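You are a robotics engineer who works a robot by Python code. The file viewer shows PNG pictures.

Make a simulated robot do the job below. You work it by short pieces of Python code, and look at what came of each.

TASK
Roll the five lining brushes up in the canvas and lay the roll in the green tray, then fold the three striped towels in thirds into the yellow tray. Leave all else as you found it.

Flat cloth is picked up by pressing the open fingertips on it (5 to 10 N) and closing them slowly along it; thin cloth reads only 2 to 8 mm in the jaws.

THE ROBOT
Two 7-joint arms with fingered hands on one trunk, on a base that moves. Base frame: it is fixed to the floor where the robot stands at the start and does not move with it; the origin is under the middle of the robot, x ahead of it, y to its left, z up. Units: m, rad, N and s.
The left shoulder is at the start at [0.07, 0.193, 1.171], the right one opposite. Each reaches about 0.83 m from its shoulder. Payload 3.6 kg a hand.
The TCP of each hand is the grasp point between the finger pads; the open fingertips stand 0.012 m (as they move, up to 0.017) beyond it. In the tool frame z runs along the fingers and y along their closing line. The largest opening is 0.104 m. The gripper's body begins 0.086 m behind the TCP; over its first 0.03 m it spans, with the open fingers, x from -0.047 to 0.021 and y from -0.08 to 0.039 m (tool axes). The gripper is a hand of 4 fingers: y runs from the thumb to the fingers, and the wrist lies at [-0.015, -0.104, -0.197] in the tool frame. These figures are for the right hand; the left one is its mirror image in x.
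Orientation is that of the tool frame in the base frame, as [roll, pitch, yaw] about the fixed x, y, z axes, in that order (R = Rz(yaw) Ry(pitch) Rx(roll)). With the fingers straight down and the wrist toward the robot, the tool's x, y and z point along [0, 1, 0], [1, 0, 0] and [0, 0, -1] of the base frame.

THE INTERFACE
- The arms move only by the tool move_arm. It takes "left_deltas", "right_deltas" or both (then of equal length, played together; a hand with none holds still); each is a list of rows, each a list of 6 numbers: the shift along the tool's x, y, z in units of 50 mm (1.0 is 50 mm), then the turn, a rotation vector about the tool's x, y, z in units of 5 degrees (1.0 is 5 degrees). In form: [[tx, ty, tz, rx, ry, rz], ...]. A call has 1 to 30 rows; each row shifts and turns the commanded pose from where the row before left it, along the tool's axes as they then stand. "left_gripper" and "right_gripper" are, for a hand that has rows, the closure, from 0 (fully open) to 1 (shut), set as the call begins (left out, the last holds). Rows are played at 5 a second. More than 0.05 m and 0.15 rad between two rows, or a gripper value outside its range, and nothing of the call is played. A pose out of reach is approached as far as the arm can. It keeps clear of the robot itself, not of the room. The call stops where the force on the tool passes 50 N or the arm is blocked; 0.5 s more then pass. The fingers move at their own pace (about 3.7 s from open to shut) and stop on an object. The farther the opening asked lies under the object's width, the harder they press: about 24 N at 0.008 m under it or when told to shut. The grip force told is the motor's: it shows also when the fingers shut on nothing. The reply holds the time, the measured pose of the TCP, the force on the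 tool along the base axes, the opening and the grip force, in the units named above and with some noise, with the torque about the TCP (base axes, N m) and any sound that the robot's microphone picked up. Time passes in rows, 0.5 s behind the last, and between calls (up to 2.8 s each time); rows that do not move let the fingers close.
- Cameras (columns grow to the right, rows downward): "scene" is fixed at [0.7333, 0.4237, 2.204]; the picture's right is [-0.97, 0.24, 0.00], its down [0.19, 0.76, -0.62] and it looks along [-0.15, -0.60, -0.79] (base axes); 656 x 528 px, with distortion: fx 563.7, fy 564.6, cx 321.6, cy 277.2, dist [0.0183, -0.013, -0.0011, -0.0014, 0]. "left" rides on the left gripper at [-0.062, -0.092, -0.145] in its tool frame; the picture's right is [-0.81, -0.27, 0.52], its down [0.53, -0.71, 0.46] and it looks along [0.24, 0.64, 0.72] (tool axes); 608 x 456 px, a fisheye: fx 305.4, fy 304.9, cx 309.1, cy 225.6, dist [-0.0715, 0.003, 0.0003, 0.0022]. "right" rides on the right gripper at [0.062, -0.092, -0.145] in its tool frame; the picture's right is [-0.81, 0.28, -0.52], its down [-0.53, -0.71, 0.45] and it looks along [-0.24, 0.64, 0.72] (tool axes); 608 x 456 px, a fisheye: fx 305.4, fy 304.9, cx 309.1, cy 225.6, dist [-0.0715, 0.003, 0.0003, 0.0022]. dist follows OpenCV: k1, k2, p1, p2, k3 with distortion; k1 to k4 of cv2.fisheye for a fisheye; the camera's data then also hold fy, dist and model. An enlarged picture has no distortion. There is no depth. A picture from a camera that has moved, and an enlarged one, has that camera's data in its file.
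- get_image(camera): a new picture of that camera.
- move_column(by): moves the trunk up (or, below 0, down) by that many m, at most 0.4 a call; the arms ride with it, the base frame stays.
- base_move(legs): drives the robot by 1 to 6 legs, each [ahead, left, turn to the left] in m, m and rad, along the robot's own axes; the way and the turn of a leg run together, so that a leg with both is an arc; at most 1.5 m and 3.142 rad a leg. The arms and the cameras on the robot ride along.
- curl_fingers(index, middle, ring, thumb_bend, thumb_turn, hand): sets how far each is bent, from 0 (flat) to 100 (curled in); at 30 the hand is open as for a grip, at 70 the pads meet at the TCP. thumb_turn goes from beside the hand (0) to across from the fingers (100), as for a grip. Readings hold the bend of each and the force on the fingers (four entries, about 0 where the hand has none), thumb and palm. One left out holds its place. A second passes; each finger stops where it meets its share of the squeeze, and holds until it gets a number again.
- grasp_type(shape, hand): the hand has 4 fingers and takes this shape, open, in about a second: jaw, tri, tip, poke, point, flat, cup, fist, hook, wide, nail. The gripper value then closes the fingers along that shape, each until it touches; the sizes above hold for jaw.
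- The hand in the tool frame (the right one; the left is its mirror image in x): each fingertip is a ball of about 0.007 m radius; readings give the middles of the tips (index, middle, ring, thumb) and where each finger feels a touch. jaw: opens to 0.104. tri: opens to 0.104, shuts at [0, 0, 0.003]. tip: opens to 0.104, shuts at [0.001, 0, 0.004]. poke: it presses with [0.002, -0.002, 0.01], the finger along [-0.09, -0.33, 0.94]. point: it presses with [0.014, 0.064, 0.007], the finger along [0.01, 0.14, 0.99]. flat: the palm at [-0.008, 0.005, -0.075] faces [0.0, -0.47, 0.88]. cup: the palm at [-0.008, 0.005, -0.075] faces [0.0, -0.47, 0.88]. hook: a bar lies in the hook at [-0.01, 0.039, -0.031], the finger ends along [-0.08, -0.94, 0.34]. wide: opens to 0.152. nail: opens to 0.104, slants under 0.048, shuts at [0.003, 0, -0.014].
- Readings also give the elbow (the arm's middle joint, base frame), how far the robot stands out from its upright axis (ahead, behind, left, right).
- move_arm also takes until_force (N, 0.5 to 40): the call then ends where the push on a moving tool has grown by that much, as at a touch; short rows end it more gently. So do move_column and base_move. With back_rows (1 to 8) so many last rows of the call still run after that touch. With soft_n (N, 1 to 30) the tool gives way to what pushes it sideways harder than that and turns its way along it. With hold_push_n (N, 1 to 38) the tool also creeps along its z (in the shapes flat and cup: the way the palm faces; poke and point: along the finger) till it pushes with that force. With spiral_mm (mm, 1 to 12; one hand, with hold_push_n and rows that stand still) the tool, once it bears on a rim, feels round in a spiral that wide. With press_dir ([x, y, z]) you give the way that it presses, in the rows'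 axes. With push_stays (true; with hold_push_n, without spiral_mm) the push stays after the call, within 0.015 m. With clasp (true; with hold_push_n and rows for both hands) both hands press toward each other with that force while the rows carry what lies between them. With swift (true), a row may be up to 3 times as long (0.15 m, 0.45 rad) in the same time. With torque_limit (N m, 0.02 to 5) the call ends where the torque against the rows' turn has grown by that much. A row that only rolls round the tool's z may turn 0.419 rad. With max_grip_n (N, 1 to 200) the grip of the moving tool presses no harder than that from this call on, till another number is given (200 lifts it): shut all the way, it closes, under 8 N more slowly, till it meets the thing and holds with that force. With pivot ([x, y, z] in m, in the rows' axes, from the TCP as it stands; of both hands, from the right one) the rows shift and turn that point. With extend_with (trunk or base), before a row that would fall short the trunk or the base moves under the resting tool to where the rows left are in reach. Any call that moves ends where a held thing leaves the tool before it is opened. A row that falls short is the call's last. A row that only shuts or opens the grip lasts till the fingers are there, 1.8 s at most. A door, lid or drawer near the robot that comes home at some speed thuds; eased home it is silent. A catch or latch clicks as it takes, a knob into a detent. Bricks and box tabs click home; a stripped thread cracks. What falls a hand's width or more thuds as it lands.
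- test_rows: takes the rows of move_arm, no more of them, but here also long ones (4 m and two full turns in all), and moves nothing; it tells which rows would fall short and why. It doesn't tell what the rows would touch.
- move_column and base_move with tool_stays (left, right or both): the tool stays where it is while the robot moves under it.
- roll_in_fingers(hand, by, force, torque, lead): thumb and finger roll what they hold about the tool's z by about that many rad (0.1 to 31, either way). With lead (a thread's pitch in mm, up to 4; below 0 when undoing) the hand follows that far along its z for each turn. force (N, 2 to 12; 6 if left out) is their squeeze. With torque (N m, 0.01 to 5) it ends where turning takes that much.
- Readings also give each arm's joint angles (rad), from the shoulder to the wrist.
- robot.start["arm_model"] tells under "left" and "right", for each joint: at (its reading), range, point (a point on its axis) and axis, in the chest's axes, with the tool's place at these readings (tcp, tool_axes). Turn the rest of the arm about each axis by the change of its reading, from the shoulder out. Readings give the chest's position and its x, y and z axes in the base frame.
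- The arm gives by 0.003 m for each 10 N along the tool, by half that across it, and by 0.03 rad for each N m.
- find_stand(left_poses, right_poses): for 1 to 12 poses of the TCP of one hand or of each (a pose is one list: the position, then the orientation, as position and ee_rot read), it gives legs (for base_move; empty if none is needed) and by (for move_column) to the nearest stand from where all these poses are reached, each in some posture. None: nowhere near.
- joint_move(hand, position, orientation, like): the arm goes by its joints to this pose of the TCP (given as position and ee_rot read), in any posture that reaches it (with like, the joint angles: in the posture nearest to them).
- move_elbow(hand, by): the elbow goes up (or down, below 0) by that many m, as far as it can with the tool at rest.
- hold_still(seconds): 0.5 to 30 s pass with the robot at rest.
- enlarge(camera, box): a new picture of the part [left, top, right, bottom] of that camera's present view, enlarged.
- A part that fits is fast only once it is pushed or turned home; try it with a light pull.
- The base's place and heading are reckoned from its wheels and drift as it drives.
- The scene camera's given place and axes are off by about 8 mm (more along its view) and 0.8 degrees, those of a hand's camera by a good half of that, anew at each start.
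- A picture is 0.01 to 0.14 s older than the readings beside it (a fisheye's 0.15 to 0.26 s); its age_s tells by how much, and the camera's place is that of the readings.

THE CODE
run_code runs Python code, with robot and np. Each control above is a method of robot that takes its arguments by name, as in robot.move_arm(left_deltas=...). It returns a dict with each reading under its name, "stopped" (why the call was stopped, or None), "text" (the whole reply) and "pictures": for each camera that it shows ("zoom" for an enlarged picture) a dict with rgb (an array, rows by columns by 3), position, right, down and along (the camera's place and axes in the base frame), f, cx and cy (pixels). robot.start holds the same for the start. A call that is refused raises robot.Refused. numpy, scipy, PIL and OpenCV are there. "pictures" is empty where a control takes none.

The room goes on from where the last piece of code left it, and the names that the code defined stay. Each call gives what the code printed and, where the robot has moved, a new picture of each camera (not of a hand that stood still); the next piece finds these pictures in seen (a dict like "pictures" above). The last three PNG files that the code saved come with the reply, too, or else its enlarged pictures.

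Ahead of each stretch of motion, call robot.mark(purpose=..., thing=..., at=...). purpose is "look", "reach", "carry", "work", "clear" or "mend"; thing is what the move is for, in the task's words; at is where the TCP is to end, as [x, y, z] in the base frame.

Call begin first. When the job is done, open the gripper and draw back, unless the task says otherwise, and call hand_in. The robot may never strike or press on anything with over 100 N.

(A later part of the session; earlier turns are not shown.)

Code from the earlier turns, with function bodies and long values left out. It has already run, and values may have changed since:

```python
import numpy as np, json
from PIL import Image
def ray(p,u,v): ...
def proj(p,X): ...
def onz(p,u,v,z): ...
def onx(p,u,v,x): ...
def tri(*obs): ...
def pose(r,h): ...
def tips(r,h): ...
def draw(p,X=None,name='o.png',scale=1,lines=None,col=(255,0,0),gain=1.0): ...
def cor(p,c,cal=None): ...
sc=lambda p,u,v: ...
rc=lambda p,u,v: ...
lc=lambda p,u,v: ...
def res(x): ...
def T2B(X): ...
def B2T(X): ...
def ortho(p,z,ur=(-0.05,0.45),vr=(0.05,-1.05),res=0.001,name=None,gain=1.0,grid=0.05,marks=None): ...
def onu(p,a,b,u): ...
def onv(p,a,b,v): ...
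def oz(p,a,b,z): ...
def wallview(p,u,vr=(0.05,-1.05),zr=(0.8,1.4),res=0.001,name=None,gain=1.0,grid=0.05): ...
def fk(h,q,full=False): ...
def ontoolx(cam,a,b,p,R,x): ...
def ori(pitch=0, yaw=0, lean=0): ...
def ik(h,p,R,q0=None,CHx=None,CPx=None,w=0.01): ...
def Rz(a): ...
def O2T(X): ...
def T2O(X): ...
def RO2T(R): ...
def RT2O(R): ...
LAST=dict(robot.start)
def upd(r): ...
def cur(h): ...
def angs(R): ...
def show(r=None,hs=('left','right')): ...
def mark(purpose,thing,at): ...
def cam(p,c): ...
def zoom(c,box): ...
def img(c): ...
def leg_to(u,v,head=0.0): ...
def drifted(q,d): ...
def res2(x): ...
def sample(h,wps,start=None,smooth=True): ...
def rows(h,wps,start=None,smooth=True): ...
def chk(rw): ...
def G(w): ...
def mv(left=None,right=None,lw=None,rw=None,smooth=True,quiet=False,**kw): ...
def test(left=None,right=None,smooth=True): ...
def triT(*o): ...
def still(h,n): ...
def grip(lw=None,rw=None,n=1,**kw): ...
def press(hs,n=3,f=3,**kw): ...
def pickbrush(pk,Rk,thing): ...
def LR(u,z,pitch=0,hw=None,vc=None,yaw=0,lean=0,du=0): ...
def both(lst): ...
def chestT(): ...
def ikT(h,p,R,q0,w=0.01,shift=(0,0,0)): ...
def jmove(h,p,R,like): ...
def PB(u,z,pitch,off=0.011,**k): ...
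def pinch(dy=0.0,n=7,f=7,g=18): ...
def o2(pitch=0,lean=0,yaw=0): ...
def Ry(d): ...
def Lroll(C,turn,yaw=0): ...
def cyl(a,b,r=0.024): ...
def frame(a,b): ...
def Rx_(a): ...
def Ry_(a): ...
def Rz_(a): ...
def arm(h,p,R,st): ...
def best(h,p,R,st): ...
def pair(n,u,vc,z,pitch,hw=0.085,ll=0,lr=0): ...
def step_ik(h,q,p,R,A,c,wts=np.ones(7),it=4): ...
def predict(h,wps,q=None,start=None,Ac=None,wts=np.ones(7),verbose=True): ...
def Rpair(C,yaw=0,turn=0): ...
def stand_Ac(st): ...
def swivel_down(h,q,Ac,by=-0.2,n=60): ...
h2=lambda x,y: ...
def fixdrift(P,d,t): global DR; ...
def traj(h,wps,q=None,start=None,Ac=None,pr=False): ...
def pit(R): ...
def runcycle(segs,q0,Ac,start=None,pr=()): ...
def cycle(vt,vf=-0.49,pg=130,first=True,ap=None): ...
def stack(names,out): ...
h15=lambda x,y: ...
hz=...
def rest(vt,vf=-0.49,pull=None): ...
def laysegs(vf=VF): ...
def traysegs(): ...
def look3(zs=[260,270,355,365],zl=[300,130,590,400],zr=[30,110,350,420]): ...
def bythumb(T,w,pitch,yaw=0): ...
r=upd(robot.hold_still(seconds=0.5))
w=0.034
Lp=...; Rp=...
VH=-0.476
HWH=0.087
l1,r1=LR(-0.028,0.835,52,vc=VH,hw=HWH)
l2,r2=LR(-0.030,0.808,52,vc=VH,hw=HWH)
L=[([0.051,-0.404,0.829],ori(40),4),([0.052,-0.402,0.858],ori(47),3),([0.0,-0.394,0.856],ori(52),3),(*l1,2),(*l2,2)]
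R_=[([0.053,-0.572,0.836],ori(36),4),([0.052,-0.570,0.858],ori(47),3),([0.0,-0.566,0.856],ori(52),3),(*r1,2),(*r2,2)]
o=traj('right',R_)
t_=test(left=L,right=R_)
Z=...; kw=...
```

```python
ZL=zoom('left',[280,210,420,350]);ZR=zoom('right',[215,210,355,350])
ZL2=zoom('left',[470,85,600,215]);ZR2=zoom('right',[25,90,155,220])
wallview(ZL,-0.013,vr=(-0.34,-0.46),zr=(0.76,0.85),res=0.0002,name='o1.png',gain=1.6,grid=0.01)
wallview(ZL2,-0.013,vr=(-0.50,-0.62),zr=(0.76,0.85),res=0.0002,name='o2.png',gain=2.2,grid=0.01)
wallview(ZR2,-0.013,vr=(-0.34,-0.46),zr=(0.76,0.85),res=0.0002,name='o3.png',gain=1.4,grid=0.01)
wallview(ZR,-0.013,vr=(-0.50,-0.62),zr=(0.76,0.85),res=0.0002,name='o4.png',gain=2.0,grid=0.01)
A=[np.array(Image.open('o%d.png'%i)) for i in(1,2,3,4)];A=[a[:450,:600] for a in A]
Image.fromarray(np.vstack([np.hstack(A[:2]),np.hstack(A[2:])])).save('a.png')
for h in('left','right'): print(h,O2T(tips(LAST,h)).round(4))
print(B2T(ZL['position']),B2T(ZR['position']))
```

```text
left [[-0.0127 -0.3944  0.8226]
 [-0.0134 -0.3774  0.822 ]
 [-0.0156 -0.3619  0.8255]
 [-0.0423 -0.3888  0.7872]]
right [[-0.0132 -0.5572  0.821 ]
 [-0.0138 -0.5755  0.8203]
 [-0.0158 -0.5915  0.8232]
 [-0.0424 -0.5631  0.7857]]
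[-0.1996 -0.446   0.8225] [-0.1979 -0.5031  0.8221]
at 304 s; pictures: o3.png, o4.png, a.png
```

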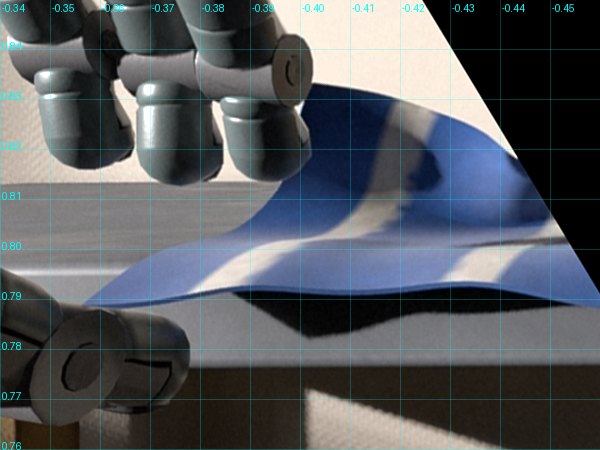

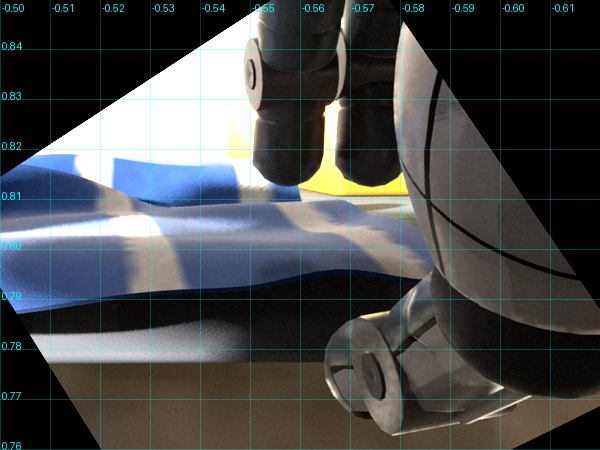

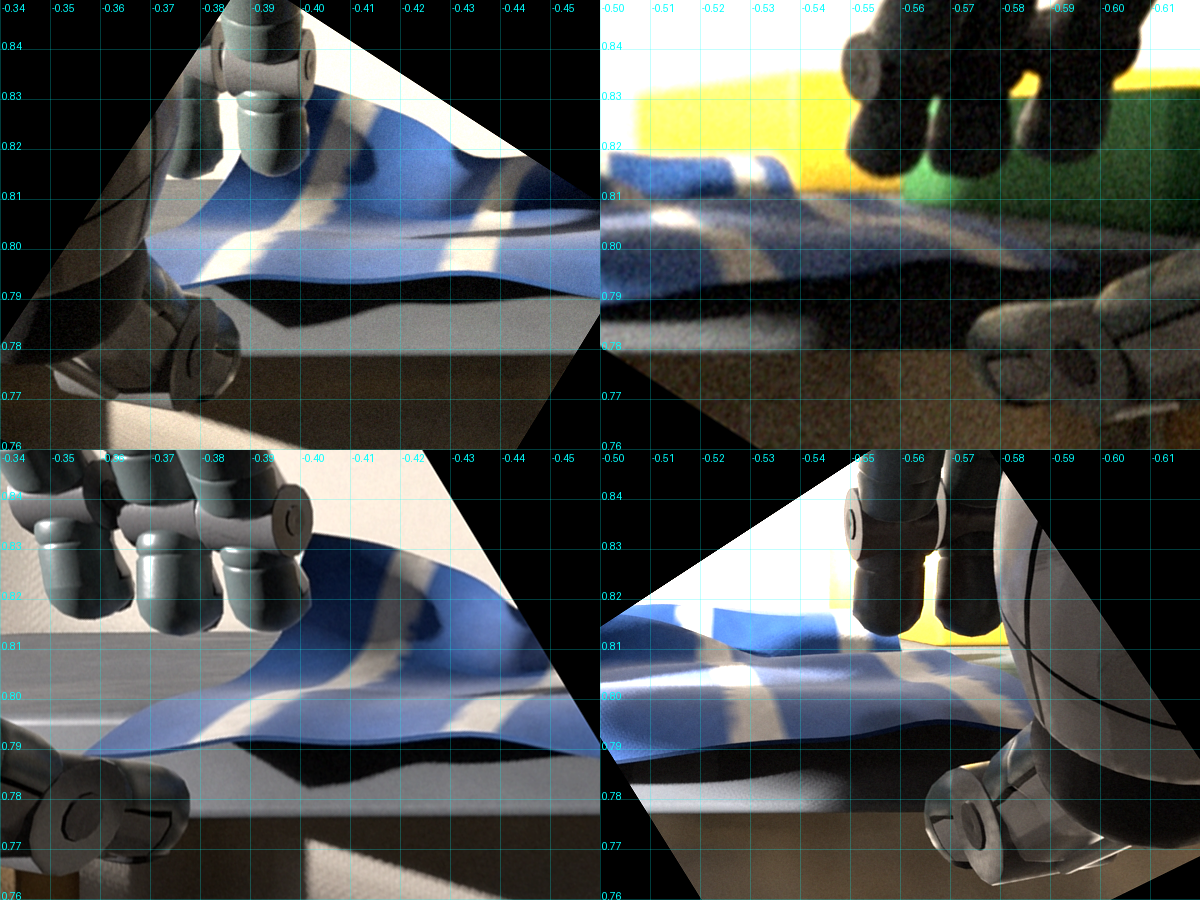

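```python
go=both([(LR(-0.014,0.801,52,vc=VH,hw=HWH),2),(LR(0.004,0.802,52,vc=VH,hw=HWH),2),(LR(0.004,0.822,52,vc=VH,hw=HWH),2),(LR(0.010,0.829,52,vc=VH,hw=HWH),2)])
t_=test(**go)
if 'every row' in t_['text']:
    mv(**go)
    for h in('left','right'): print(h,O2T(tips(LAST,h)).round(4))
    ZL,ZR=hz(g=1.8)
    Z=zoom('scene',[315,280,385,380]);Image.fromarray(np.clip(Z['rgb']*1.5,0,255).astype(np.uint8)).resize((984,790),Image.BICUBIC).save('a.png')
```

```text
L (8, 0.0111, 0.001)
R (8, 0.0111, 0.002)
every row is in reach
left fingertips at the last pose, as now bent (base frame): [[0.494, -0.35, 0.844], [0.498, -0.334, 0.844], [0.498, -0.318, 0.847], [0.468, -0.339, 0.809]]
right fingertips at the last pose, as now bent (base frame): [[0.463, -0.51, 0.844], [0.459, -0.526, 0.844], [0.454, -0.542, 0.847], [0.434, -0.51, 0.809]]
t 306.0 stopped None
  left [ 0.0101 -0.389   0.829 ] pitch/yaw/lean [52.  -0.1 -0.1] w 0.0292 gf 0.0 F [ 0.2 -2.1 -1. ] ff [0.0, 0.0, 0.0, 0.0, 0.0, 0.0]
     q [0.143, 0.923, -1.049, 2.272, -1.518, -1.381, 1.836] elbow [-0.26 -0.11  0.97]
  right [ 0.0104 -0.5629  0.8293] pitch/yaw/lean [52.   0.1  0.1] w 0.0312 gf 0.0 F [-0.3 -0.3  0. ] ff [0.0, 0.0, 0.0, 0.0, 0.0, 0.0]
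     q [0.494, 0.496, -1.368, 2.103, -1.433, -1.257, 1.518] elbow [-0.3  -0.85  0.88]
left [[ 0.0276 -0.3948  0.844 ]
 [ 0.0269 -0.3778  0.8434]
 [ 0.0246 -0.3623  0.847 ]
 [-0.0021 -0.3892  0.8088]]
right [[ 0.0276 -0.5569  0.8448]
 [ 0.0269 -0.5752  0.8441]
 [ 0.0249 -0.5912  0.8469]
 [-0.0018 -0.5628  0.8095]]
at 306 s; pictures: scene, right, left, b.png, a.png
```

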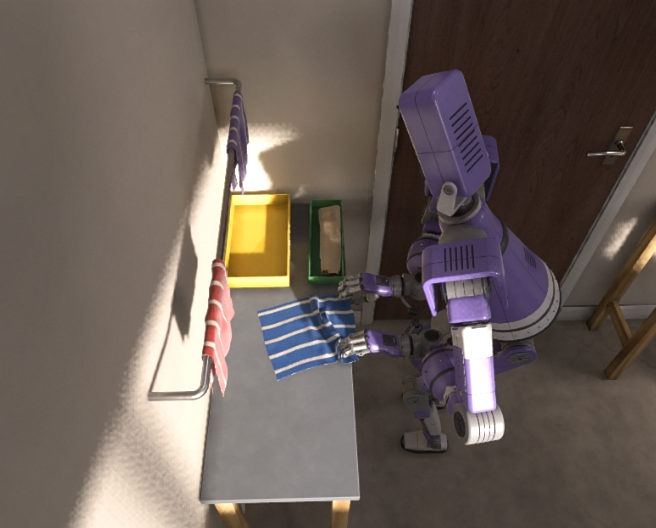

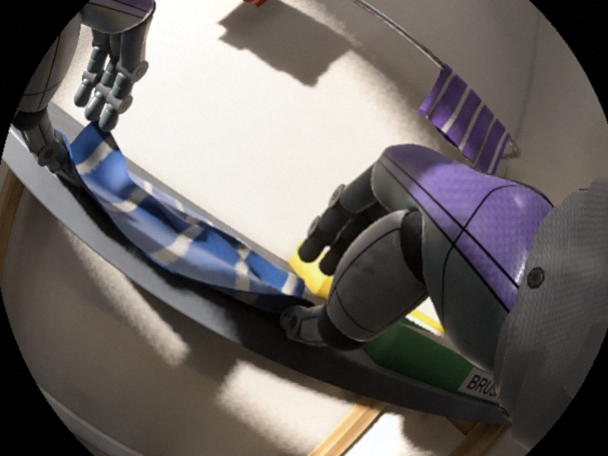

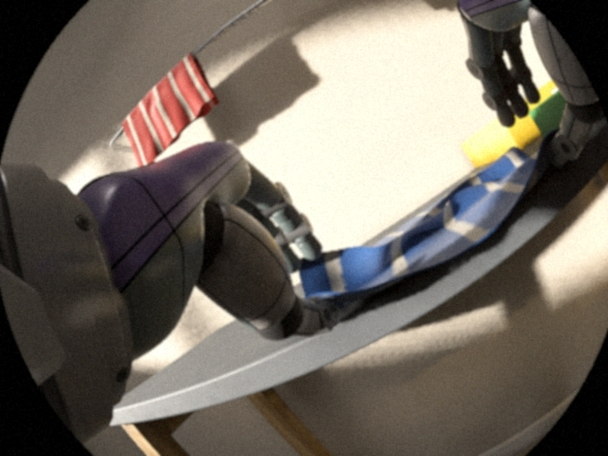

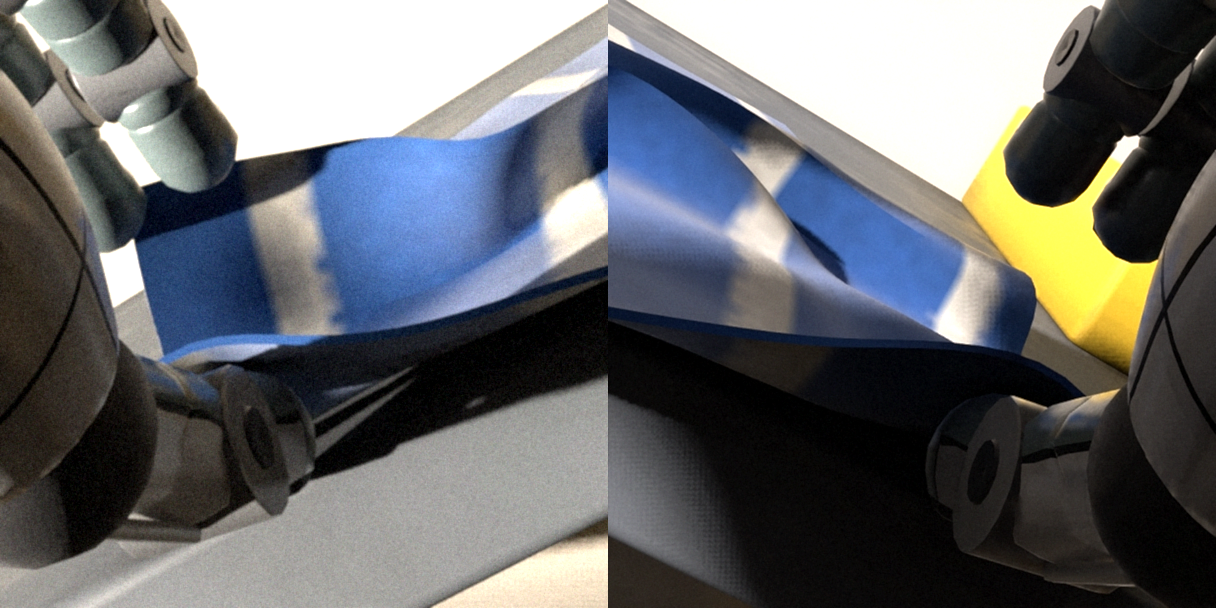

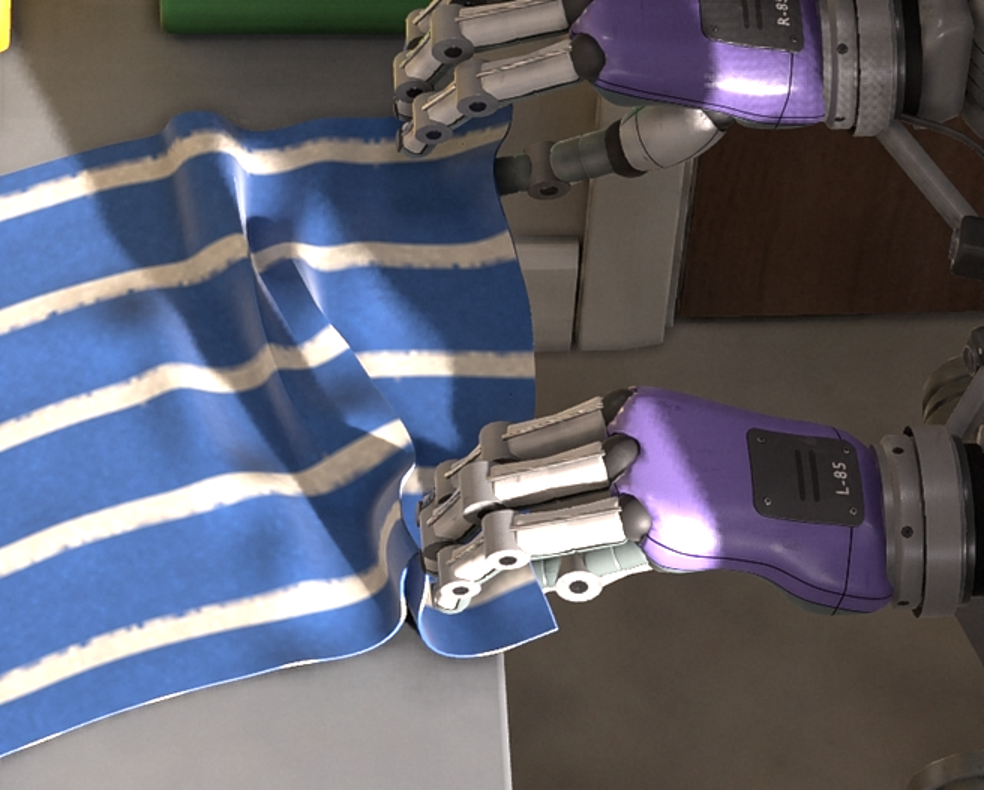

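```python
L=[([0.011,VH+HWH,0.827],ori(52),2),([0.011,VH+HWH,0.827],ori(52),5)]
R_=[([0.016,VH-HWH,0.827],ori(52),2),([0.016,VH-HWH,0.827],ori(52),5)]
mv(left=L,right=R_,lw=0,rw=0,max_grip_n=18)
for h in('left','right'): print(h,O2T(tips(LAST,h)).round(4))
ZL,ZR=hz(g=1.8)
Z=zoom('scene',[315,280,385,380]);Image.fromarray(np.clip(Z['rgb']*1.5,0,255).astype(np.uint8)).resize((984,790),Image.BICUBIC).save('a.png')
```

```text
t 307.9 stopped None
  left [ 0.0109 -0.3889  0.8273] pitch/yaw/lean [52.  -0.1 -0.1] w 0.0 gf 18.0 F [ 0.3 -2.5 -0.8] ff [0.0, 0.0, 0.1, 0.1, 0.1, 0.0]
     q [0.145, 0.922, -1.049, 2.265, -1.518, -1.379, 1.84] elbow [-0.26 -0.11  0.97]
  right [ 0.0159 -0.5632  0.827 ] pitch/yaw/lean [52.  -0.3  0.1] w 0.0 gf 9.5 F [-0.4  0.1  0.4] ff [0.0, 0.0, 0.0, 0.0, 0.0, 0.0]
     q [0.499, 0.485, -1.358, 2.086, -1.426, -1.255, 1.522] elbow [-0.3  -0.85  0.88]
left [[ 0.0136 -0.3955  0.8264]
 [ 0.0155 -0.3777  0.8258]
 [ 0.0109 -0.3617  0.8271]
 [ 0.0096 -0.3888  0.8194]]
right [[ 0.0219 -0.5571  0.8267]
 [ 0.0208 -0.5744  0.8252]
 [ 0.0155 -0.5913  0.8267]
 [ 0.0132 -0.5634  0.8166]]
at 309 s; pictures: scene, right, left, b.png, a.png
```

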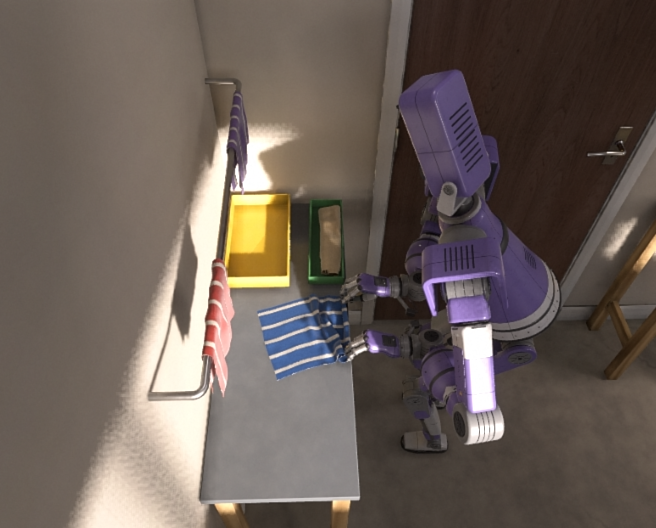

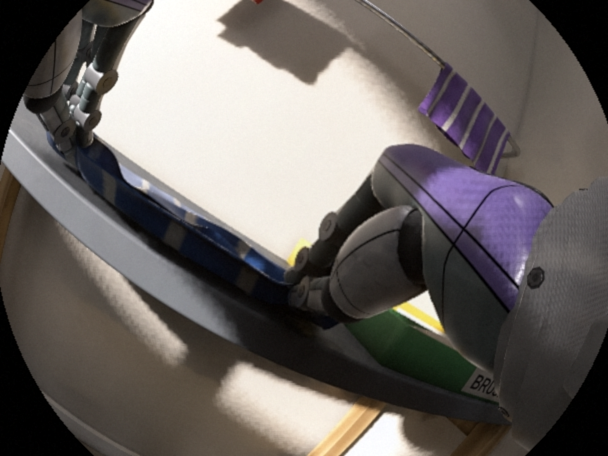

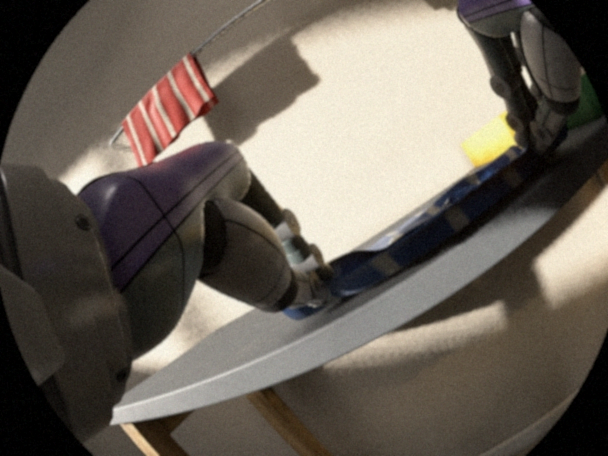

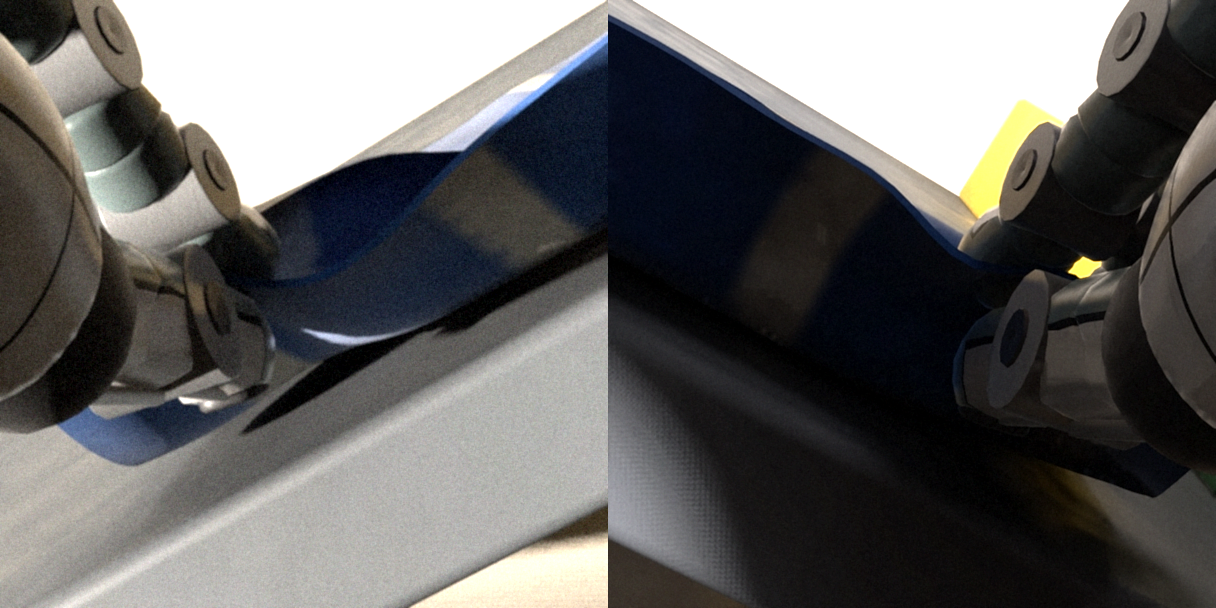

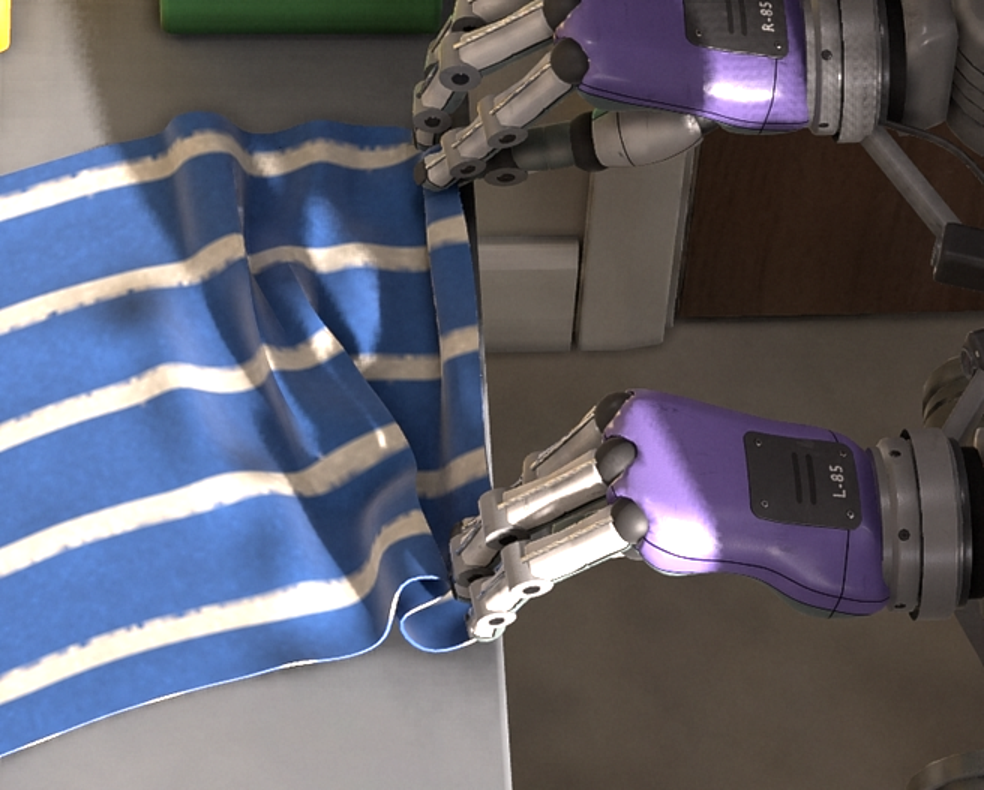

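```python
VT=-0.80;HW=0.087
def zsegs(v0,p0=80):
    return {'lift':[(LR(0.085,0.915,55,vc=v0),5)],
     'up':[(LR(0.19,1.10,60,vc=v0),8),(LR(0.215,1.19,60,vc=v0-0.06),4)],
     'over':[(LR(0.215,1.195,62,vc=VT+0.03),9),(LR(0.235,1.125,74,vc=VT),4),(LR(0.325,1.115,p0,vc=VT),5)],
     'A':[(LR(0.22,1.0,55,vc=VT),8)],'B':[(LR(0.335,0.905,35,vc=VT),8)],'C':[(LR(0.25,0.83,20,vc=VT),7)],'out':[(LR(0.225,0.90,25,vc=VT),4)]}
q0={h:np.array(LAST[h+'_joint angles']) for h in('left','right')};Ac=chestT()
runcycle(zsegs(VH),q0,Ac)
go=both(zsegs(VH)['lift'])
t_=test(**go)
if 'every row' in t_['text']:
    mark('carry','blue striped towel',LR(0.325,1.115,80,vc=VT)[1][0])
    mv(**go)
    ZL,ZR=hz(g=1.8)
    Z=zoom('scene',[250,260,385,385]);Image.fromarray(np.clip(Z['rgb']*1.5,0,255).astype(np.uint8)).resize((984,790),Image.BICUBIC).save('a.png')
```

```text
l lift   [ 0.31  0.99 -0.9   2.47 -1.23 -1.31  1.62] el [-0.22 -0.1   0.98] elv -0.11 elz 0.97 wrz 0.88 e 0.000 m 0.04 dq 0.07
l up     [ 1.27  0.55 -0.58  2.49 -0.27 -1.57  0.77] el [-0.01 -0.23  0.99] elv -0.23 elz 0.97 wrz 0.95 e 0.032 m 0.01 dq 0.11
l over   [ 1.51 -0.04 -1.23  1.3  -1.08 -1.29  1.54] el [ 0.02 -0.42  1.02] elv -0.44 elz 0.99 wrz 1.05 e 0.000 m 0.08 dq 0.12
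l A      [ 1.24 -0.05 -1.23  1.66 -0.86 -1.54  1.24] el [-0.03 -0.42  0.95] elv -0.42 elz 0.95 wrz 1.03 e 0.000 m 0.36 dq 0.06
l B      [ 1.36 -0.13 -1.03  1.12 -0.5  -1.19  1.28] el [-0.01 -0.45  0.99] elv -0.45 elz 0.96 wrz 1.01 e 0.000 m 0.27 dq 0.10
l C      [ 1.2  -0.12 -1.03  1.29 -0.37 -1.36  1.19] el [-0.04 -0.44  0.95] elv -0.44 elz 0.95 wrz 0.98 e 0.000 m 0.27 dq 0.03
l out    [ 1.21 -0.1  -1.05  1.53 -0.42 -1.55  1.13] el [-0.03 -0.43  0.95] elv -0.44 elz 0.95 wrz 0.99 e 0.000 m 0.29 dq 0.07
r lift   [ 0.66  0.42 -1.23  2.23 -1.17 -1.21  1.26] el [-0.25 -0.84  0.88] elv -0.85 elz 0.88 wrz 0.88 e 0.000 m 0.28 dq 0.06
r up     [ 1.31  0.25 -0.7   2.3  -0.27 -1.39  0.69] el [-0.06 -0.82  0.98] elv -0.83 elz 0.88 wrz 0.96 e 0.000 m 0.22 dq 0.10
r over   [ 0.97  0.47 -0.12  1.61 -0.06  0.    0.59] el [-0.16 -0.89  0.94] elv -0.99 elz 0.93 wrz 1.05 e 0.000 m 0.16 dq 0.15
r A      [ 0.56  0.79 -0.09  2.03  0.1  -0.39  0.7 ] el [-0.28 -0.95  0.95] elv -0.95 elz 0.93 wrz 1.03 e 0.000 m 0.49 dq 0.07
r B      [ 1.16  0.72 -0.64  1.43  0.43 -0.48  0.51] el [-0.15 -0.94  0.99] elv -0.96 elz 0.96 wrz 1.01 e 0.000 m 0.55 dq 0.10
r C      [ 1.01  0.87 -0.68  1.62  0.52 -0.65  0.55] el [-0.2  -0.97  1.  ] elv -0.97 elz 0.99 wrz 0.98 e 0.000 m 0.90 dq 0.03
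r out    [ 0.94  1.   -0.57  1.87  0.49 -0.71  0.66] el [-0.23 -1.    1.02] elv -1.00 elz 1.00 wrz 0.99 e 0.000 m 0.65 dq 0.07
L (5, 0.023, 0.01)
R (5, 0.0224, 0.011)
every row is in reach
left fingertips at the last pose, as now bent (base frame): [[0.554, -0.364, 0.913], [0.559, -0.346, 0.912], [0.558, -0.33, 0.914], [0.552, -0.355, 0.906]]
right fingertips at the last pose, as now bent (base frame): [[0.522, -0.519, 0.912], [0.521, -0.538, 0.912], [0.513, -0.554, 0.914], [0.518, -0.527, 0.908]]
t 310.3 stopped None
  left [ 0.0853 -0.3893  0.9147] pitch/yaw/lean [55.1 -0.   0.3] w 0.0 gf 17.8 F [ 0.6 -2.5 -1.4] ff [0.0, 0.0, 0.0, 0.0, 0.0, 0.1]
     q [0.321, 0.991, -0.909, 2.47, -1.23, -1.319, 1.62] elbow [-0.22 -0.1   0.98]
  right [ 0.0853 -0.5628  0.9144] pitch/yaw/lean [54.7  0.1 -0.3] w 0.0 gf 18.0 F [-0.5  0.5  0.1] ff [0.0, 0.0, 0.0, 0.0, 0.1, 0.0]
     q [0.651, 0.417, -1.22, 2.234, -1.168, -1.204, 1.244] elbow [-0.25 -0.84  0.88]
at 311 s; pictures: scene, right, left, b.png, a.png
```

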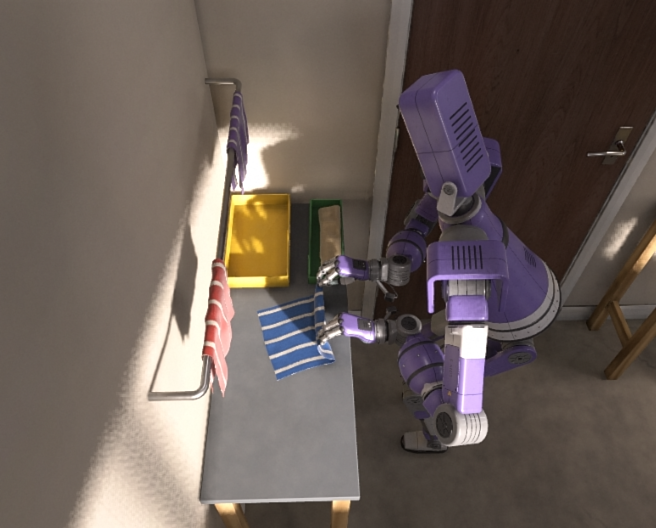

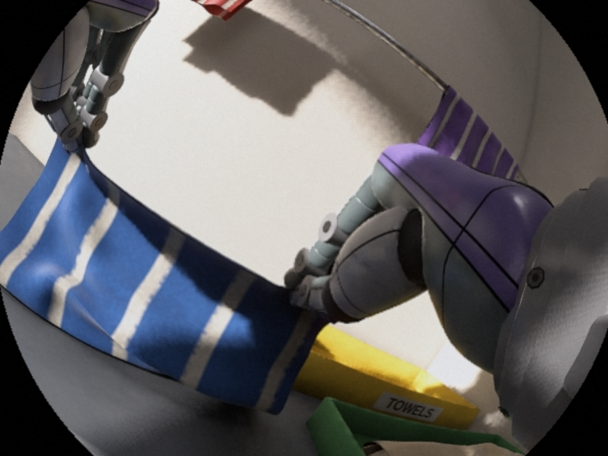

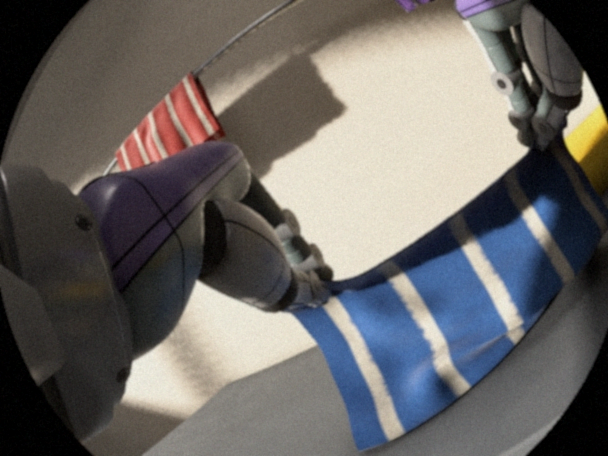

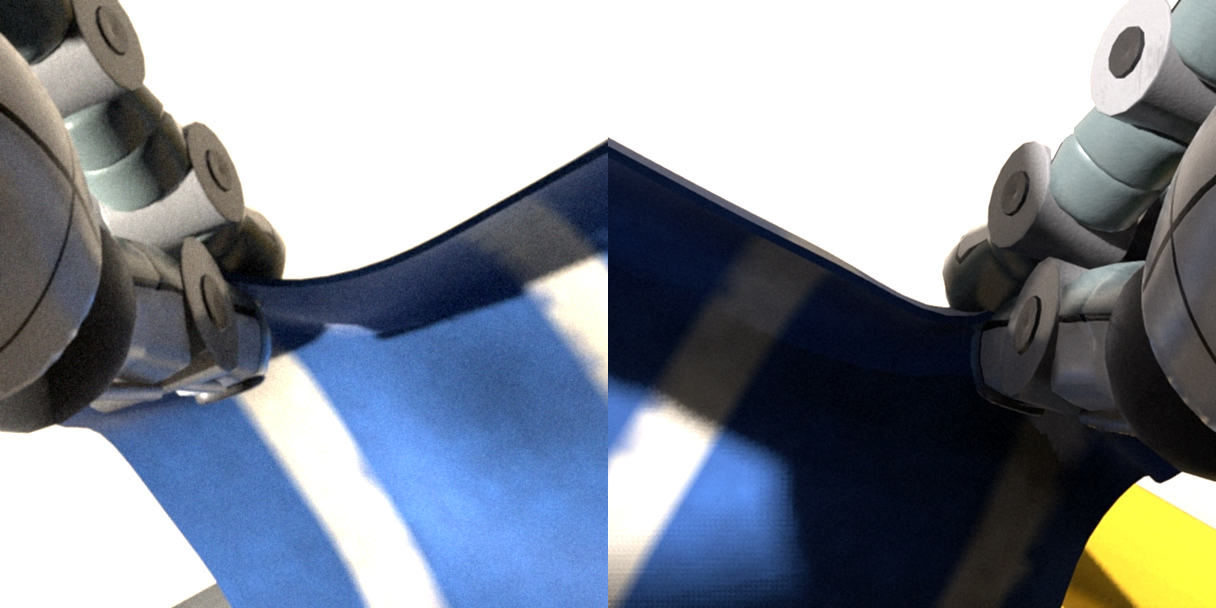

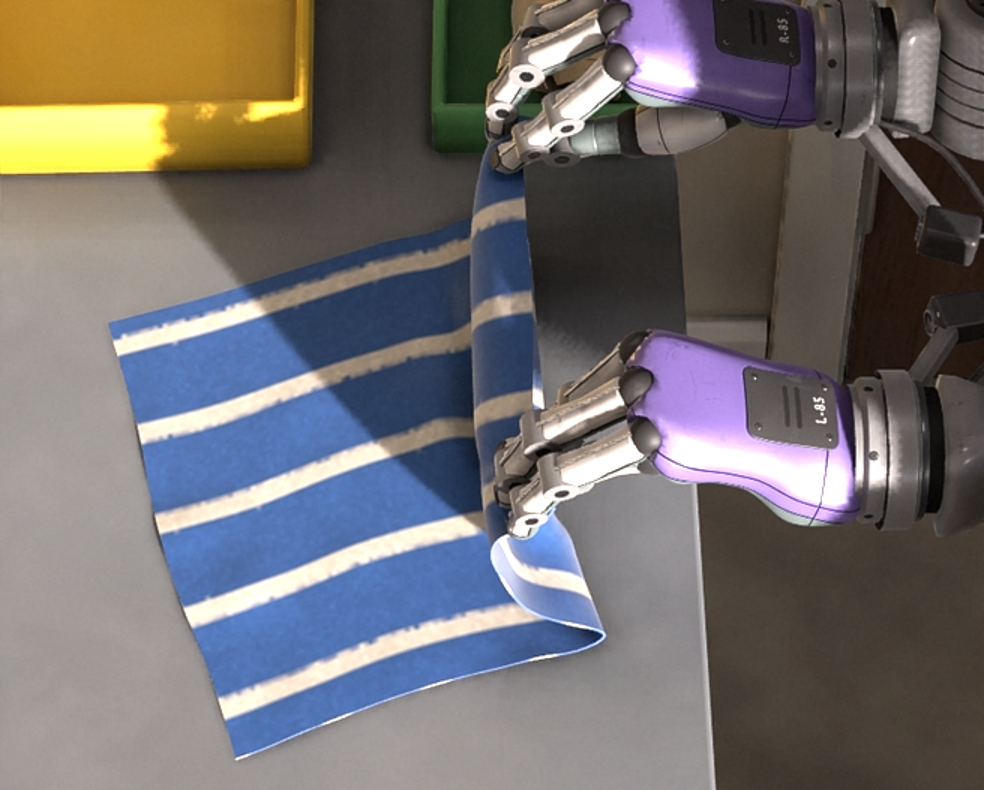

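```python
up={'up':[(LR(0.17,1.02,68,vc=VH),5),(LR(0.232,1.135,74,vc=VH-0.01),5),(LR(0.228,1.19,68,vc=VH-0.08),4)]}
def tray(p0=80,vt=None):
    vt=VT if vt is None else vt
    return {'over':[(LR(0.212,1.19,62,vc=vt+0.03),8),(LR(0.235,1.125,72,vc=vt),4),(LR(0.325,1.115,p0,vc=vt),5)],
     'A':[(LR(0.22,1.0,55,vc=vt),8)],'B':[(LR(0.335,0.905,35,vc=vt),8)],'C':[(LR(0.25,0.83,20,vc=vt),7)],'out':[(LR(0.225,0.90,25,vc=vt),4)]}
q0={h:np.array(LAST[h+'_joint angles']) for h in('left','right')};Ac=chestT()
q1=runcycle(up,q0,Ac)
for by in(-0.03,-0.05):
    q,el=swivel_down('right',q1['right'],Ac,by);print(by,q.round(2),el.round(3))
    runcycle(tray(),{'left':q1['left'],'right':q},Ac)
```

```text
l up     [ 1.28  0.6  -0.75  2.42 -0.48 -1.45  0.94] el [-0.01 -0.22  1.  ] elv -0.22 elz 0.98 wrz 0.95 e 0.000 m 0.04 dq 0.10
r up     [ 1.29  0.41 -0.76  2.27 -0.39 -1.19  0.89] el [-0.08 -0.86  0.98] elv -0.86 elz 0.88 wrz 0.95 e 0.000 m 0.24 dq 0.12
-0.03 [ 1.17  0.26 -0.62  2.27 -0.38 -1.11  0.69] [-0.092 -0.823  0.95 ]
l over   [ 1.51 -0.04 -1.24  1.3  -1.07 -1.29  1.54] el [ 0.02 -0.42  1.02] elv -0.43 elz 1.00 wrz 1.05 e 0.000 m 0.14 dq 0.14
l A      [ 1.25 -0.04 -1.23  1.66 -0.85 -1.54  1.24] el [-0.03 -0.42  0.95] elv -0.42 elz 0.95 wrz 1.03 e 0.000 m 0.36 dq 0.06
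l B      [ 1.36 -0.13 -1.04  1.12 -0.49 -1.19  1.28] el [-0.01 -0.45  0.99] elv -0.45 elz 0.96 wrz 1.01 e 0.000 m 0.27 dq 0.10
l C      [ 1.2  -0.12 -1.03  1.29 -0.37 -1.36  1.2 ] el [-0.04 -0.44  0.95] elv -0.44 elz 0.95 wrz 0.98 e 0.000 m 0.27 dq 0.03
l out    [ 1.21 -0.1  -1.05  1.53 -0.42 -1.55  1.13] el [-0.03 -0.43  0.95] elv -0.43 elz 0.95 wrz 0.99 e 0.000 m 0.29 dq 0.07
r over   [ 0.97  0.47 -0.12  1.61 -0.08  0.    0.61] el [-0.16 -0.89  0.94] elv -0.99 elz 0.94 wrz 1.05 e 0.000 m 0.17 dq 0.13
r A      [ 0.56  0.79 -0.09  2.02  0.09 -0.39  0.72] el [-0.28 -0.95  0.95] elv -0.95 elz 0.94 wrz 1.03 e 0.000 m 0.49 dq 0.07
r B      [ 1.16  0.73 -0.66  1.43  0.42 -0.47  0.53] el [-0.15 -0.95  1.  ] elv -0.96 elz 0.96 wrz 1.01 e 0.000 m 0.55 dq 0.10
r C      [ 1.02  0.87 -0.7   1.62  0.52 -0.64  0.57] el [-0.2  -0.97  1.  ] elv -0.97 elz 1.00 wrz 0.98 e 0.000 m 0.90 dq 0.03
r out    [ 0.95  1.01 -0.59  1.86  0.49 -0.71  0.68] el [-0.23 -1.    1.02] elv -1.00 elz 1.00 wrz 0.99 e 0.000 m 0.65 dq 0.07
-0.05 [ 1.1   0.17 -0.54  2.27 -0.37 -1.07  0.55] [-0.1   -0.793  0.934]
l over   [ 1.51 -0.04 -1.24  1.3  -1.07 -1.29  1.54] el [ 0.02 -0.42  1.02] elv -0.43 elz 1.00 wrz 1.05 e 0.000 m 0.14 dq 0.14
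l A      [ 1.25 -0.04 -1.23  1.66 -0.85 -1.54  1.24] el [-0.03 -0.42  0.95] elv -0.42 elz 0.95 wrz 1.03 e 0.000 m 0.36 dq 0.06
l B      [ 1.36 -0.13 -1.04  1.12 -0.49 -1.19  1.28] el [-0.01 -0.45  0.99] elv -0.45 elz 0.96 wrz 1.01 e 0.000 m 0.27 dq 0.10
l C      [ 1.2  -0.12 -1.03  1.29 -0.37 -1.36  1.2 ] el [-0.04 -0.44  0.95] elv -0.44 elz 0.95 wrz 0.98 e 0.000 m 0.27 dq 0.03
l out    [ 1.21 -0.1  -1.05  1.53 -0.42 -1.55  1.13] el [-0.03 -0.43  0.95] elv -0.43 elz 0.95 wrz 0.99 e 0.000 m 0.29 dq 0.07
r over   [ 0.97  0.47 -0.12  1.61  0.13  0.    0.4 ] el [-0.16 -0.89  0.94] elv -0.96 elz 0.93 wrz 1.05 e 0.000 m 0.17 dq 0.14
r A      [ 0.56  0.71 -0.03  2.02  0.25 -0.4   0.49] el [-0.27 -0.94  0.94] elv -0.94 elz 0.93 wrz 1.03 e 0.000 m 0.49 dq 0.07
r B      [ 1.09  0.65 -0.5   1.43  0.48 -0.51  0.33] el [-0.15 -0.93  0.98] elv -0.94 elz 0.94 wrz 1.01 e 0.000 m 0.55 dq 0.10
r C      [ 0.92  0.78 -0.51  1.62  0.54 -0.71  0.39] el [-0.2  -0.95  0.97] elv -0.95 elz 0.97 wrz 0.98 e 0.000 m 0.90 dq 0.03
r out    [ 0.84  0.9  -0.4   1.86  0.53 -0.78  0.5 ] el [-0.23 -0.98  0.99] elv -0.98 elz 0.98 wrz 0.99 e 0.000 m 0.65 dq 0.07
at 311 s; pictures: none, as the robot has not moved
```

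```python
def runR(segs,q,Ac,h='right',pr=False):
    q=np.array(q);a,b=fk(h,q);st=(Ac[0]@a+Ac[1],Ac[0]@b);O=[]
    for k,s in segs.items():
        w=both(s)[h];o=traj(h,w,q=q,start=st,Ac=Ac,pr=pr);q=o[-1]['q'];st=w[-1][:2];O+=o
    el=np.array([x['el'] for x in O])
    print(q.round(2),'el',el[-1].round(2),'elv %.3f elz %.2f e %.3f m %.2f dq %.2f min|q6| %.2f'%(el[:,1].min(),el[:,2].min(),max(x['e'] for x in O),min(x['m'] for x in O),max(x['dq'] for x in O),min(abs(x['q'][5]) for x in O)))
    return O
for by in(-0.05,-0.06,-0.07,-0.09):
    q,el=swivel_down('right',q1['right'],Ac,by);print(by,q.round(2),el.round(3))
    for p0 in(80,74,68):
        s=tray(p0);s['over'][1]=(LR(0.235,1.125,min(72,p0-4),vc=VT),4);print('  ',p0,end=' ');runR(s,q,Ac)
```

```text
-0.05 [ 1.1   0.17 -0.54  2.27 -0.37 -1.07  0.55] [-0.1   -0.793  0.934]
   80 [ 0.84  0.9  -0.4   1.86  0.53 -0.78  0.5 ] el [-0.23 -0.98  0.99] elv -0.977 elz 0.93 e 0.000 m 0.17 dq 0.14 min|q6| 0.00
   74 [ 0.84  0.89 -0.39  1.86  0.53 -0.78  0.49] el [-0.23 -0.98  0.99] elv -0.976 elz 0.94 e 0.000 m 0.17 dq 0.13 min|q6| 0.15
   68 [ 0.83  0.88 -0.38  1.86  0.53 -0.78  0.48] el [-0.23 -0.97  0.99] elv -0.974 elz 0.94 e 0.000 m 0.17 dq 0.13 min|q6| 0.30
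-0.06 [ 1.05  0.08 -0.48  2.27 -0.36 -1.03  0.45] [-0.106 -0.768  0.924]
   80 [ 0.78  0.78 -0.26  1.86  0.55 -0.84  0.35] el [-0.23 -0.95  0.96] elv -0.955 elz 0.92 e 0.000 m 0.17 dq 0.15 min|q6| 0.00
   74 [ 0.78  0.78 -0.25  1.86  0.55 -0.84  0.34] el [-0.23 -0.95  0.96] elv -0.954 elz 0.92 e 0.000 m 0.17 dq 0.14 min|q6| 0.16
   68 [ 0.78  0.77 -0.25  1.86  0.55 -0.85  0.33] el [-0.23 -0.95  0.96] elv -0.953 elz 0.92 e 0.000 m 0.17 dq 0.13 min|q6| 0.32
-0.07 [ 0.99 -0.06 -0.39  2.27 -0.32 -0.97  0.25] [-0.117 -0.722  0.913]
   80 [ 0.74  0.56 -0.05  1.86  0.55 -0.97  0.09] el [-0.22 -0.91  0.92] elv -0.906 elz 0.90 e 0.000 m 0.17 dq 0.16 min|q6| 0.00
   74 [ 0.74  0.57 -0.05  1.86  0.55 -0.96  0.09] el [-0.22 -0.91  0.92] elv -0.907 elz 0.90 e 0.000 m 0.17 dq 0.14 min|q6| 0.19
   68 [ 0.74  0.57 -0.05  1.86  0.55 -0.96  0.09] el [-0.22 -0.91  0.92] elv -0.907 elz 0.90 e 0.000 m 0.17 dq 0.14 min|q6| 0.37
-0.09 [ 0.97 -0.11 -0.37  2.27 -0.3  -0.96  0.19] [-0.12  -0.709  0.912]
   80 [ 0.74  0.5   0.01  1.86  0.54 -1.    0.02] el [-0.22 -0.89  0.91] elv -0.891 elz 0.90 e 0.000 m 0.17 dq 0.16 min|q6| 0.00
   74 [ 0.74  0.51 -0.    1.86  0.54 -1.    0.02] el [-0.22 -0.89  0.92] elv -0.893 elz 0.90 e 0.000 m 0.17 dq 0.15 min|q6| 0.20
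   68 [ 0.74  0.51  0.    1.86  0.54 -1.    0.02] el [-0.22 -0.89  0.92] elv -0.892 elz 0.90 e 0.000 m 0.17 dq 0.14 min|q6| 0.39
at 311 s; pictures: none, as the robot has not moved
```

```python
def tray(p0=72,vt=None):
    vt=VT if vt is None else vt
    return {'over':[(LR(0.212,1.19,62,vc=vt+0.03),8),(LR(0.232,1.13,68,vc=vt),4),(LR(0.325,1.12,p0,vc=vt),5)],
     'A':[(LR(0.22,1.0,55,vc=vt),8)],'B':[(LR(0.335,0.905,35,vc=vt),8)],'C':[(LR(0.25,0.83,20,vc=vt),7)],'out':[(LR(0.225,0.90,25,vc=vt),4)]}
for by in(-0.015,-0.025,-0.035,-0.06):
    q,el=swivel_down('right',q0['right'],Ac,by);print(by,q.round(2),el.round(3),end=' | ')
    runR({**up,**tray()},q,Ac)
```

```text
-0.015 [ 0.4   0.29 -0.98  2.23 -1.23 -0.94  1.13] [-0.312 -0.794  0.867] | [ 0.91  0.98 -0.53  1.86  0.5  -0.72  0.63] el [-0.23 -0.99  1.01] elv -0.992 elz 0.86 e 0.000 m 0.17 dq 0.12 min|q6| 0.21
-0.025 [ 0.38  0.28 -0.96  2.23 -1.23 -0.91  1.11] [-0.318 -0.79   0.866] | [ 0.9   0.97 -0.51  1.86  0.51 -0.73  0.6 ] el [-0.23 -0.99  1.01] elv -0.989 elz 0.86 e 0.000 m 0.17 dq 0.12 min|q6| 0.21
-0.035 [ 0.38  0.28 -0.96  2.23 -1.23 -0.91  1.11] [-0.318 -0.79   0.866] | [ 0.9   0.97 -0.51  1.86  0.51 -0.73  0.6 ] el [-0.23 -0.99  1.01] elv -0.989 elz 0.86 e 0.000 m 0.17 dq 0.12 min|q6| 0.21
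-0.06 [ 0.38  0.28 -0.96  2.23 -1.23 -0.91  1.11] [-0.318 -0.79   0.866] | [ 0.9   0.97 -0.51  1.86  0.51 -0.73  0.6 ] el [-0.23 -0.99  1.01] elv -0.989 elz 0.86 e 0.000 m 0.17 dq 0.12 min|q6| 0.21
at 311 s; pictures: none, as the robot has not moved
```

```python
go=both(up['up'])
t_=test(**go)
if 'every row' in t_['text']:
    mv(**go)
    r=upd(robot.move_elbow(hand='right',by=-0.07));show(r)
    Ac=chestT()
    runcycle(tray(),{h:np.array(LAST[h+'_joint angles']) for h in('left','right')},Ac)
    Z=zoom('scene',[220,190,340,340]);Image.fromarray(np.clip(Z['rgb']*1.4,0,255).astype(np.uint8)).resize((984,790),Image.BICUBIC).save('a.png')
```

```text
L (14, 0.0298, 0.045)
R (14, 0.0298, 0.046)
every row is in reach
left fingertips at the last pose, as now bent (base frame): [[0.68, -0.469, 1.189], [0.686, -0.452, 1.188], [0.684, -0.435, 1.189], [0.68, -0.461, 1.181]]
right fingertips at the last pose, as now bent (base frame): [[0.646, -0.626, 1.188], [0.645, -0.645, 1.188], [0.637, -0.661, 1.19], [0.643, -0.635, 1.183]]
t 313.9 stopped None
  left [ 0.2291 -0.469   1.1893] pitch/yaw/lean [67.9  0.3  0.1] w 0.0 gf 17.6 F [ 1.  -3.8 -1.2] ff [0.0, 0.0, 0.0, 0.0, 0.0, 0.0]
     q [1.29, 0.597, -0.759, 2.414, -0.48, -1.456, 0.937] elbow [-0.01 -0.22  1.  ]
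  right [ 0.227  -0.644   1.1908] pitch/yaw/lean [68.2  0.1  0.2] w 0.0 gf 17.8 F [-0.6  0.7 -0.6] ff [0.0, 0.0, 0.0, 0.0, 0.1, 0.0]
     q [1.295, 0.414, -0.764, 2.276, -0.389, -1.192, 0.894] elbow [-0.08 -0.87  0.98]
t 315.2 stopped None
  left [ 0.2293 -0.4689  1.1886] pitch/yaw/lean [67.9  0.3  0.1] w 0.0 gf 17.5 F [ 1.3 -3.3 -1.4] ff [0.1, 0.0, 0.0, 0.0, 0.0, 0.0]
     q [1.286, 0.6, -0.759, 2.414, -0.482, -1.45, 0.941] elbow [-0.01 -0.22  1.  ]
  right [ 0.2273 -0.6442  1.1899] pitch/yaw/lean [68.2 -0.1  0.1] w 0.0 gf 18.1 F [-0.7  1.  -0.2] ff [0.0, 0.0, 0.0, 0.1, 0.1, 0.1]
     q [1.025, 0.03, -0.445, 2.274, -0.344, -1.009, 0.375] elbow [-0.11 -0.75  0.92]
l over   [ 1.52 -0.05 -1.16  1.38 -0.91 -1.3   1.38] el [ 0.02 -0.43  1.02] elv -0.44 elz 1.00 wrz 1.08 e 0.000 m 0.14 dq 0.14
l A      [ 1.25 -0.04 -1.24  1.66 -0.85 -1.55  1.24] el [-0.03 -0.42  0.95] elv -0.42 elz 0.95 wrz 1.03 e 0.000 m 0.36 dq 0.05
l B      [ 1.37 -0.13 -1.04  1.12 -0.49 -1.2   1.28] el [-0.01 -0.45  0.99] elv -0.45 elz 0.96 wrz 1.01 e 0.000 m 0.27 dq 0.10
l C      [ 1.2  -0.11 -1.03  1.29 -0.36 -1.36  1.2 ] el [-0.04 -0.44  0.95] elv -0.44 elz 0.95 wrz 0.98 e 0.000 m 0.28 dq 0.03
l out    [ 1.21 -0.1  -1.05  1.53 -0.41 -1.55  1.14] el [-0.03 -0.43  0.95] elv -0.43 elz 0.95 wrz 0.99 e 0.000 m 0.30 dq 0.07
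r over   [ 1.01  0.49 -0.1   1.69  0.43 -0.24  0.13] el [-0.15 -0.9   0.95] elv -0.93 elz 0.92 wrz 1.08 e 0.000 m 0.17 dq 0.14
r A      [ 0.56  0.59  0.05  2.03  0.45 -0.45  0.19] el [-0.27 -0.91  0.92] elv -0.91 elz 0.92 wrz 1.03 e 0.000 m 0.49 dq 0.06
r B      [ 1.03  0.52 -0.29  1.43  0.53 -0.59  0.09] el [-0.15 -0.9   0.95] elv -0.91 elz 0.92 wrz 1.01 e 0.000 m 0.54 dq 0.10
r C      [ 0.84  0.62 -0.27  1.62  0.54 -0.8   0.16] el [-0.2  -0.92  0.94] elv -0.92 elz 0.94 wrz 0.98 e 0.000 m 0.90 dq 0.04
r out    [ 0.76  0.7  -0.17  1.87  0.55 -0.89  0.25] el [-0.23 -0.94  0.95] elv -0.94 elz 0.94 wrz 0.99 e 0.000 m 0.65 dq 0.07
at 315 s; pictures: scene, right, left, a.png
```

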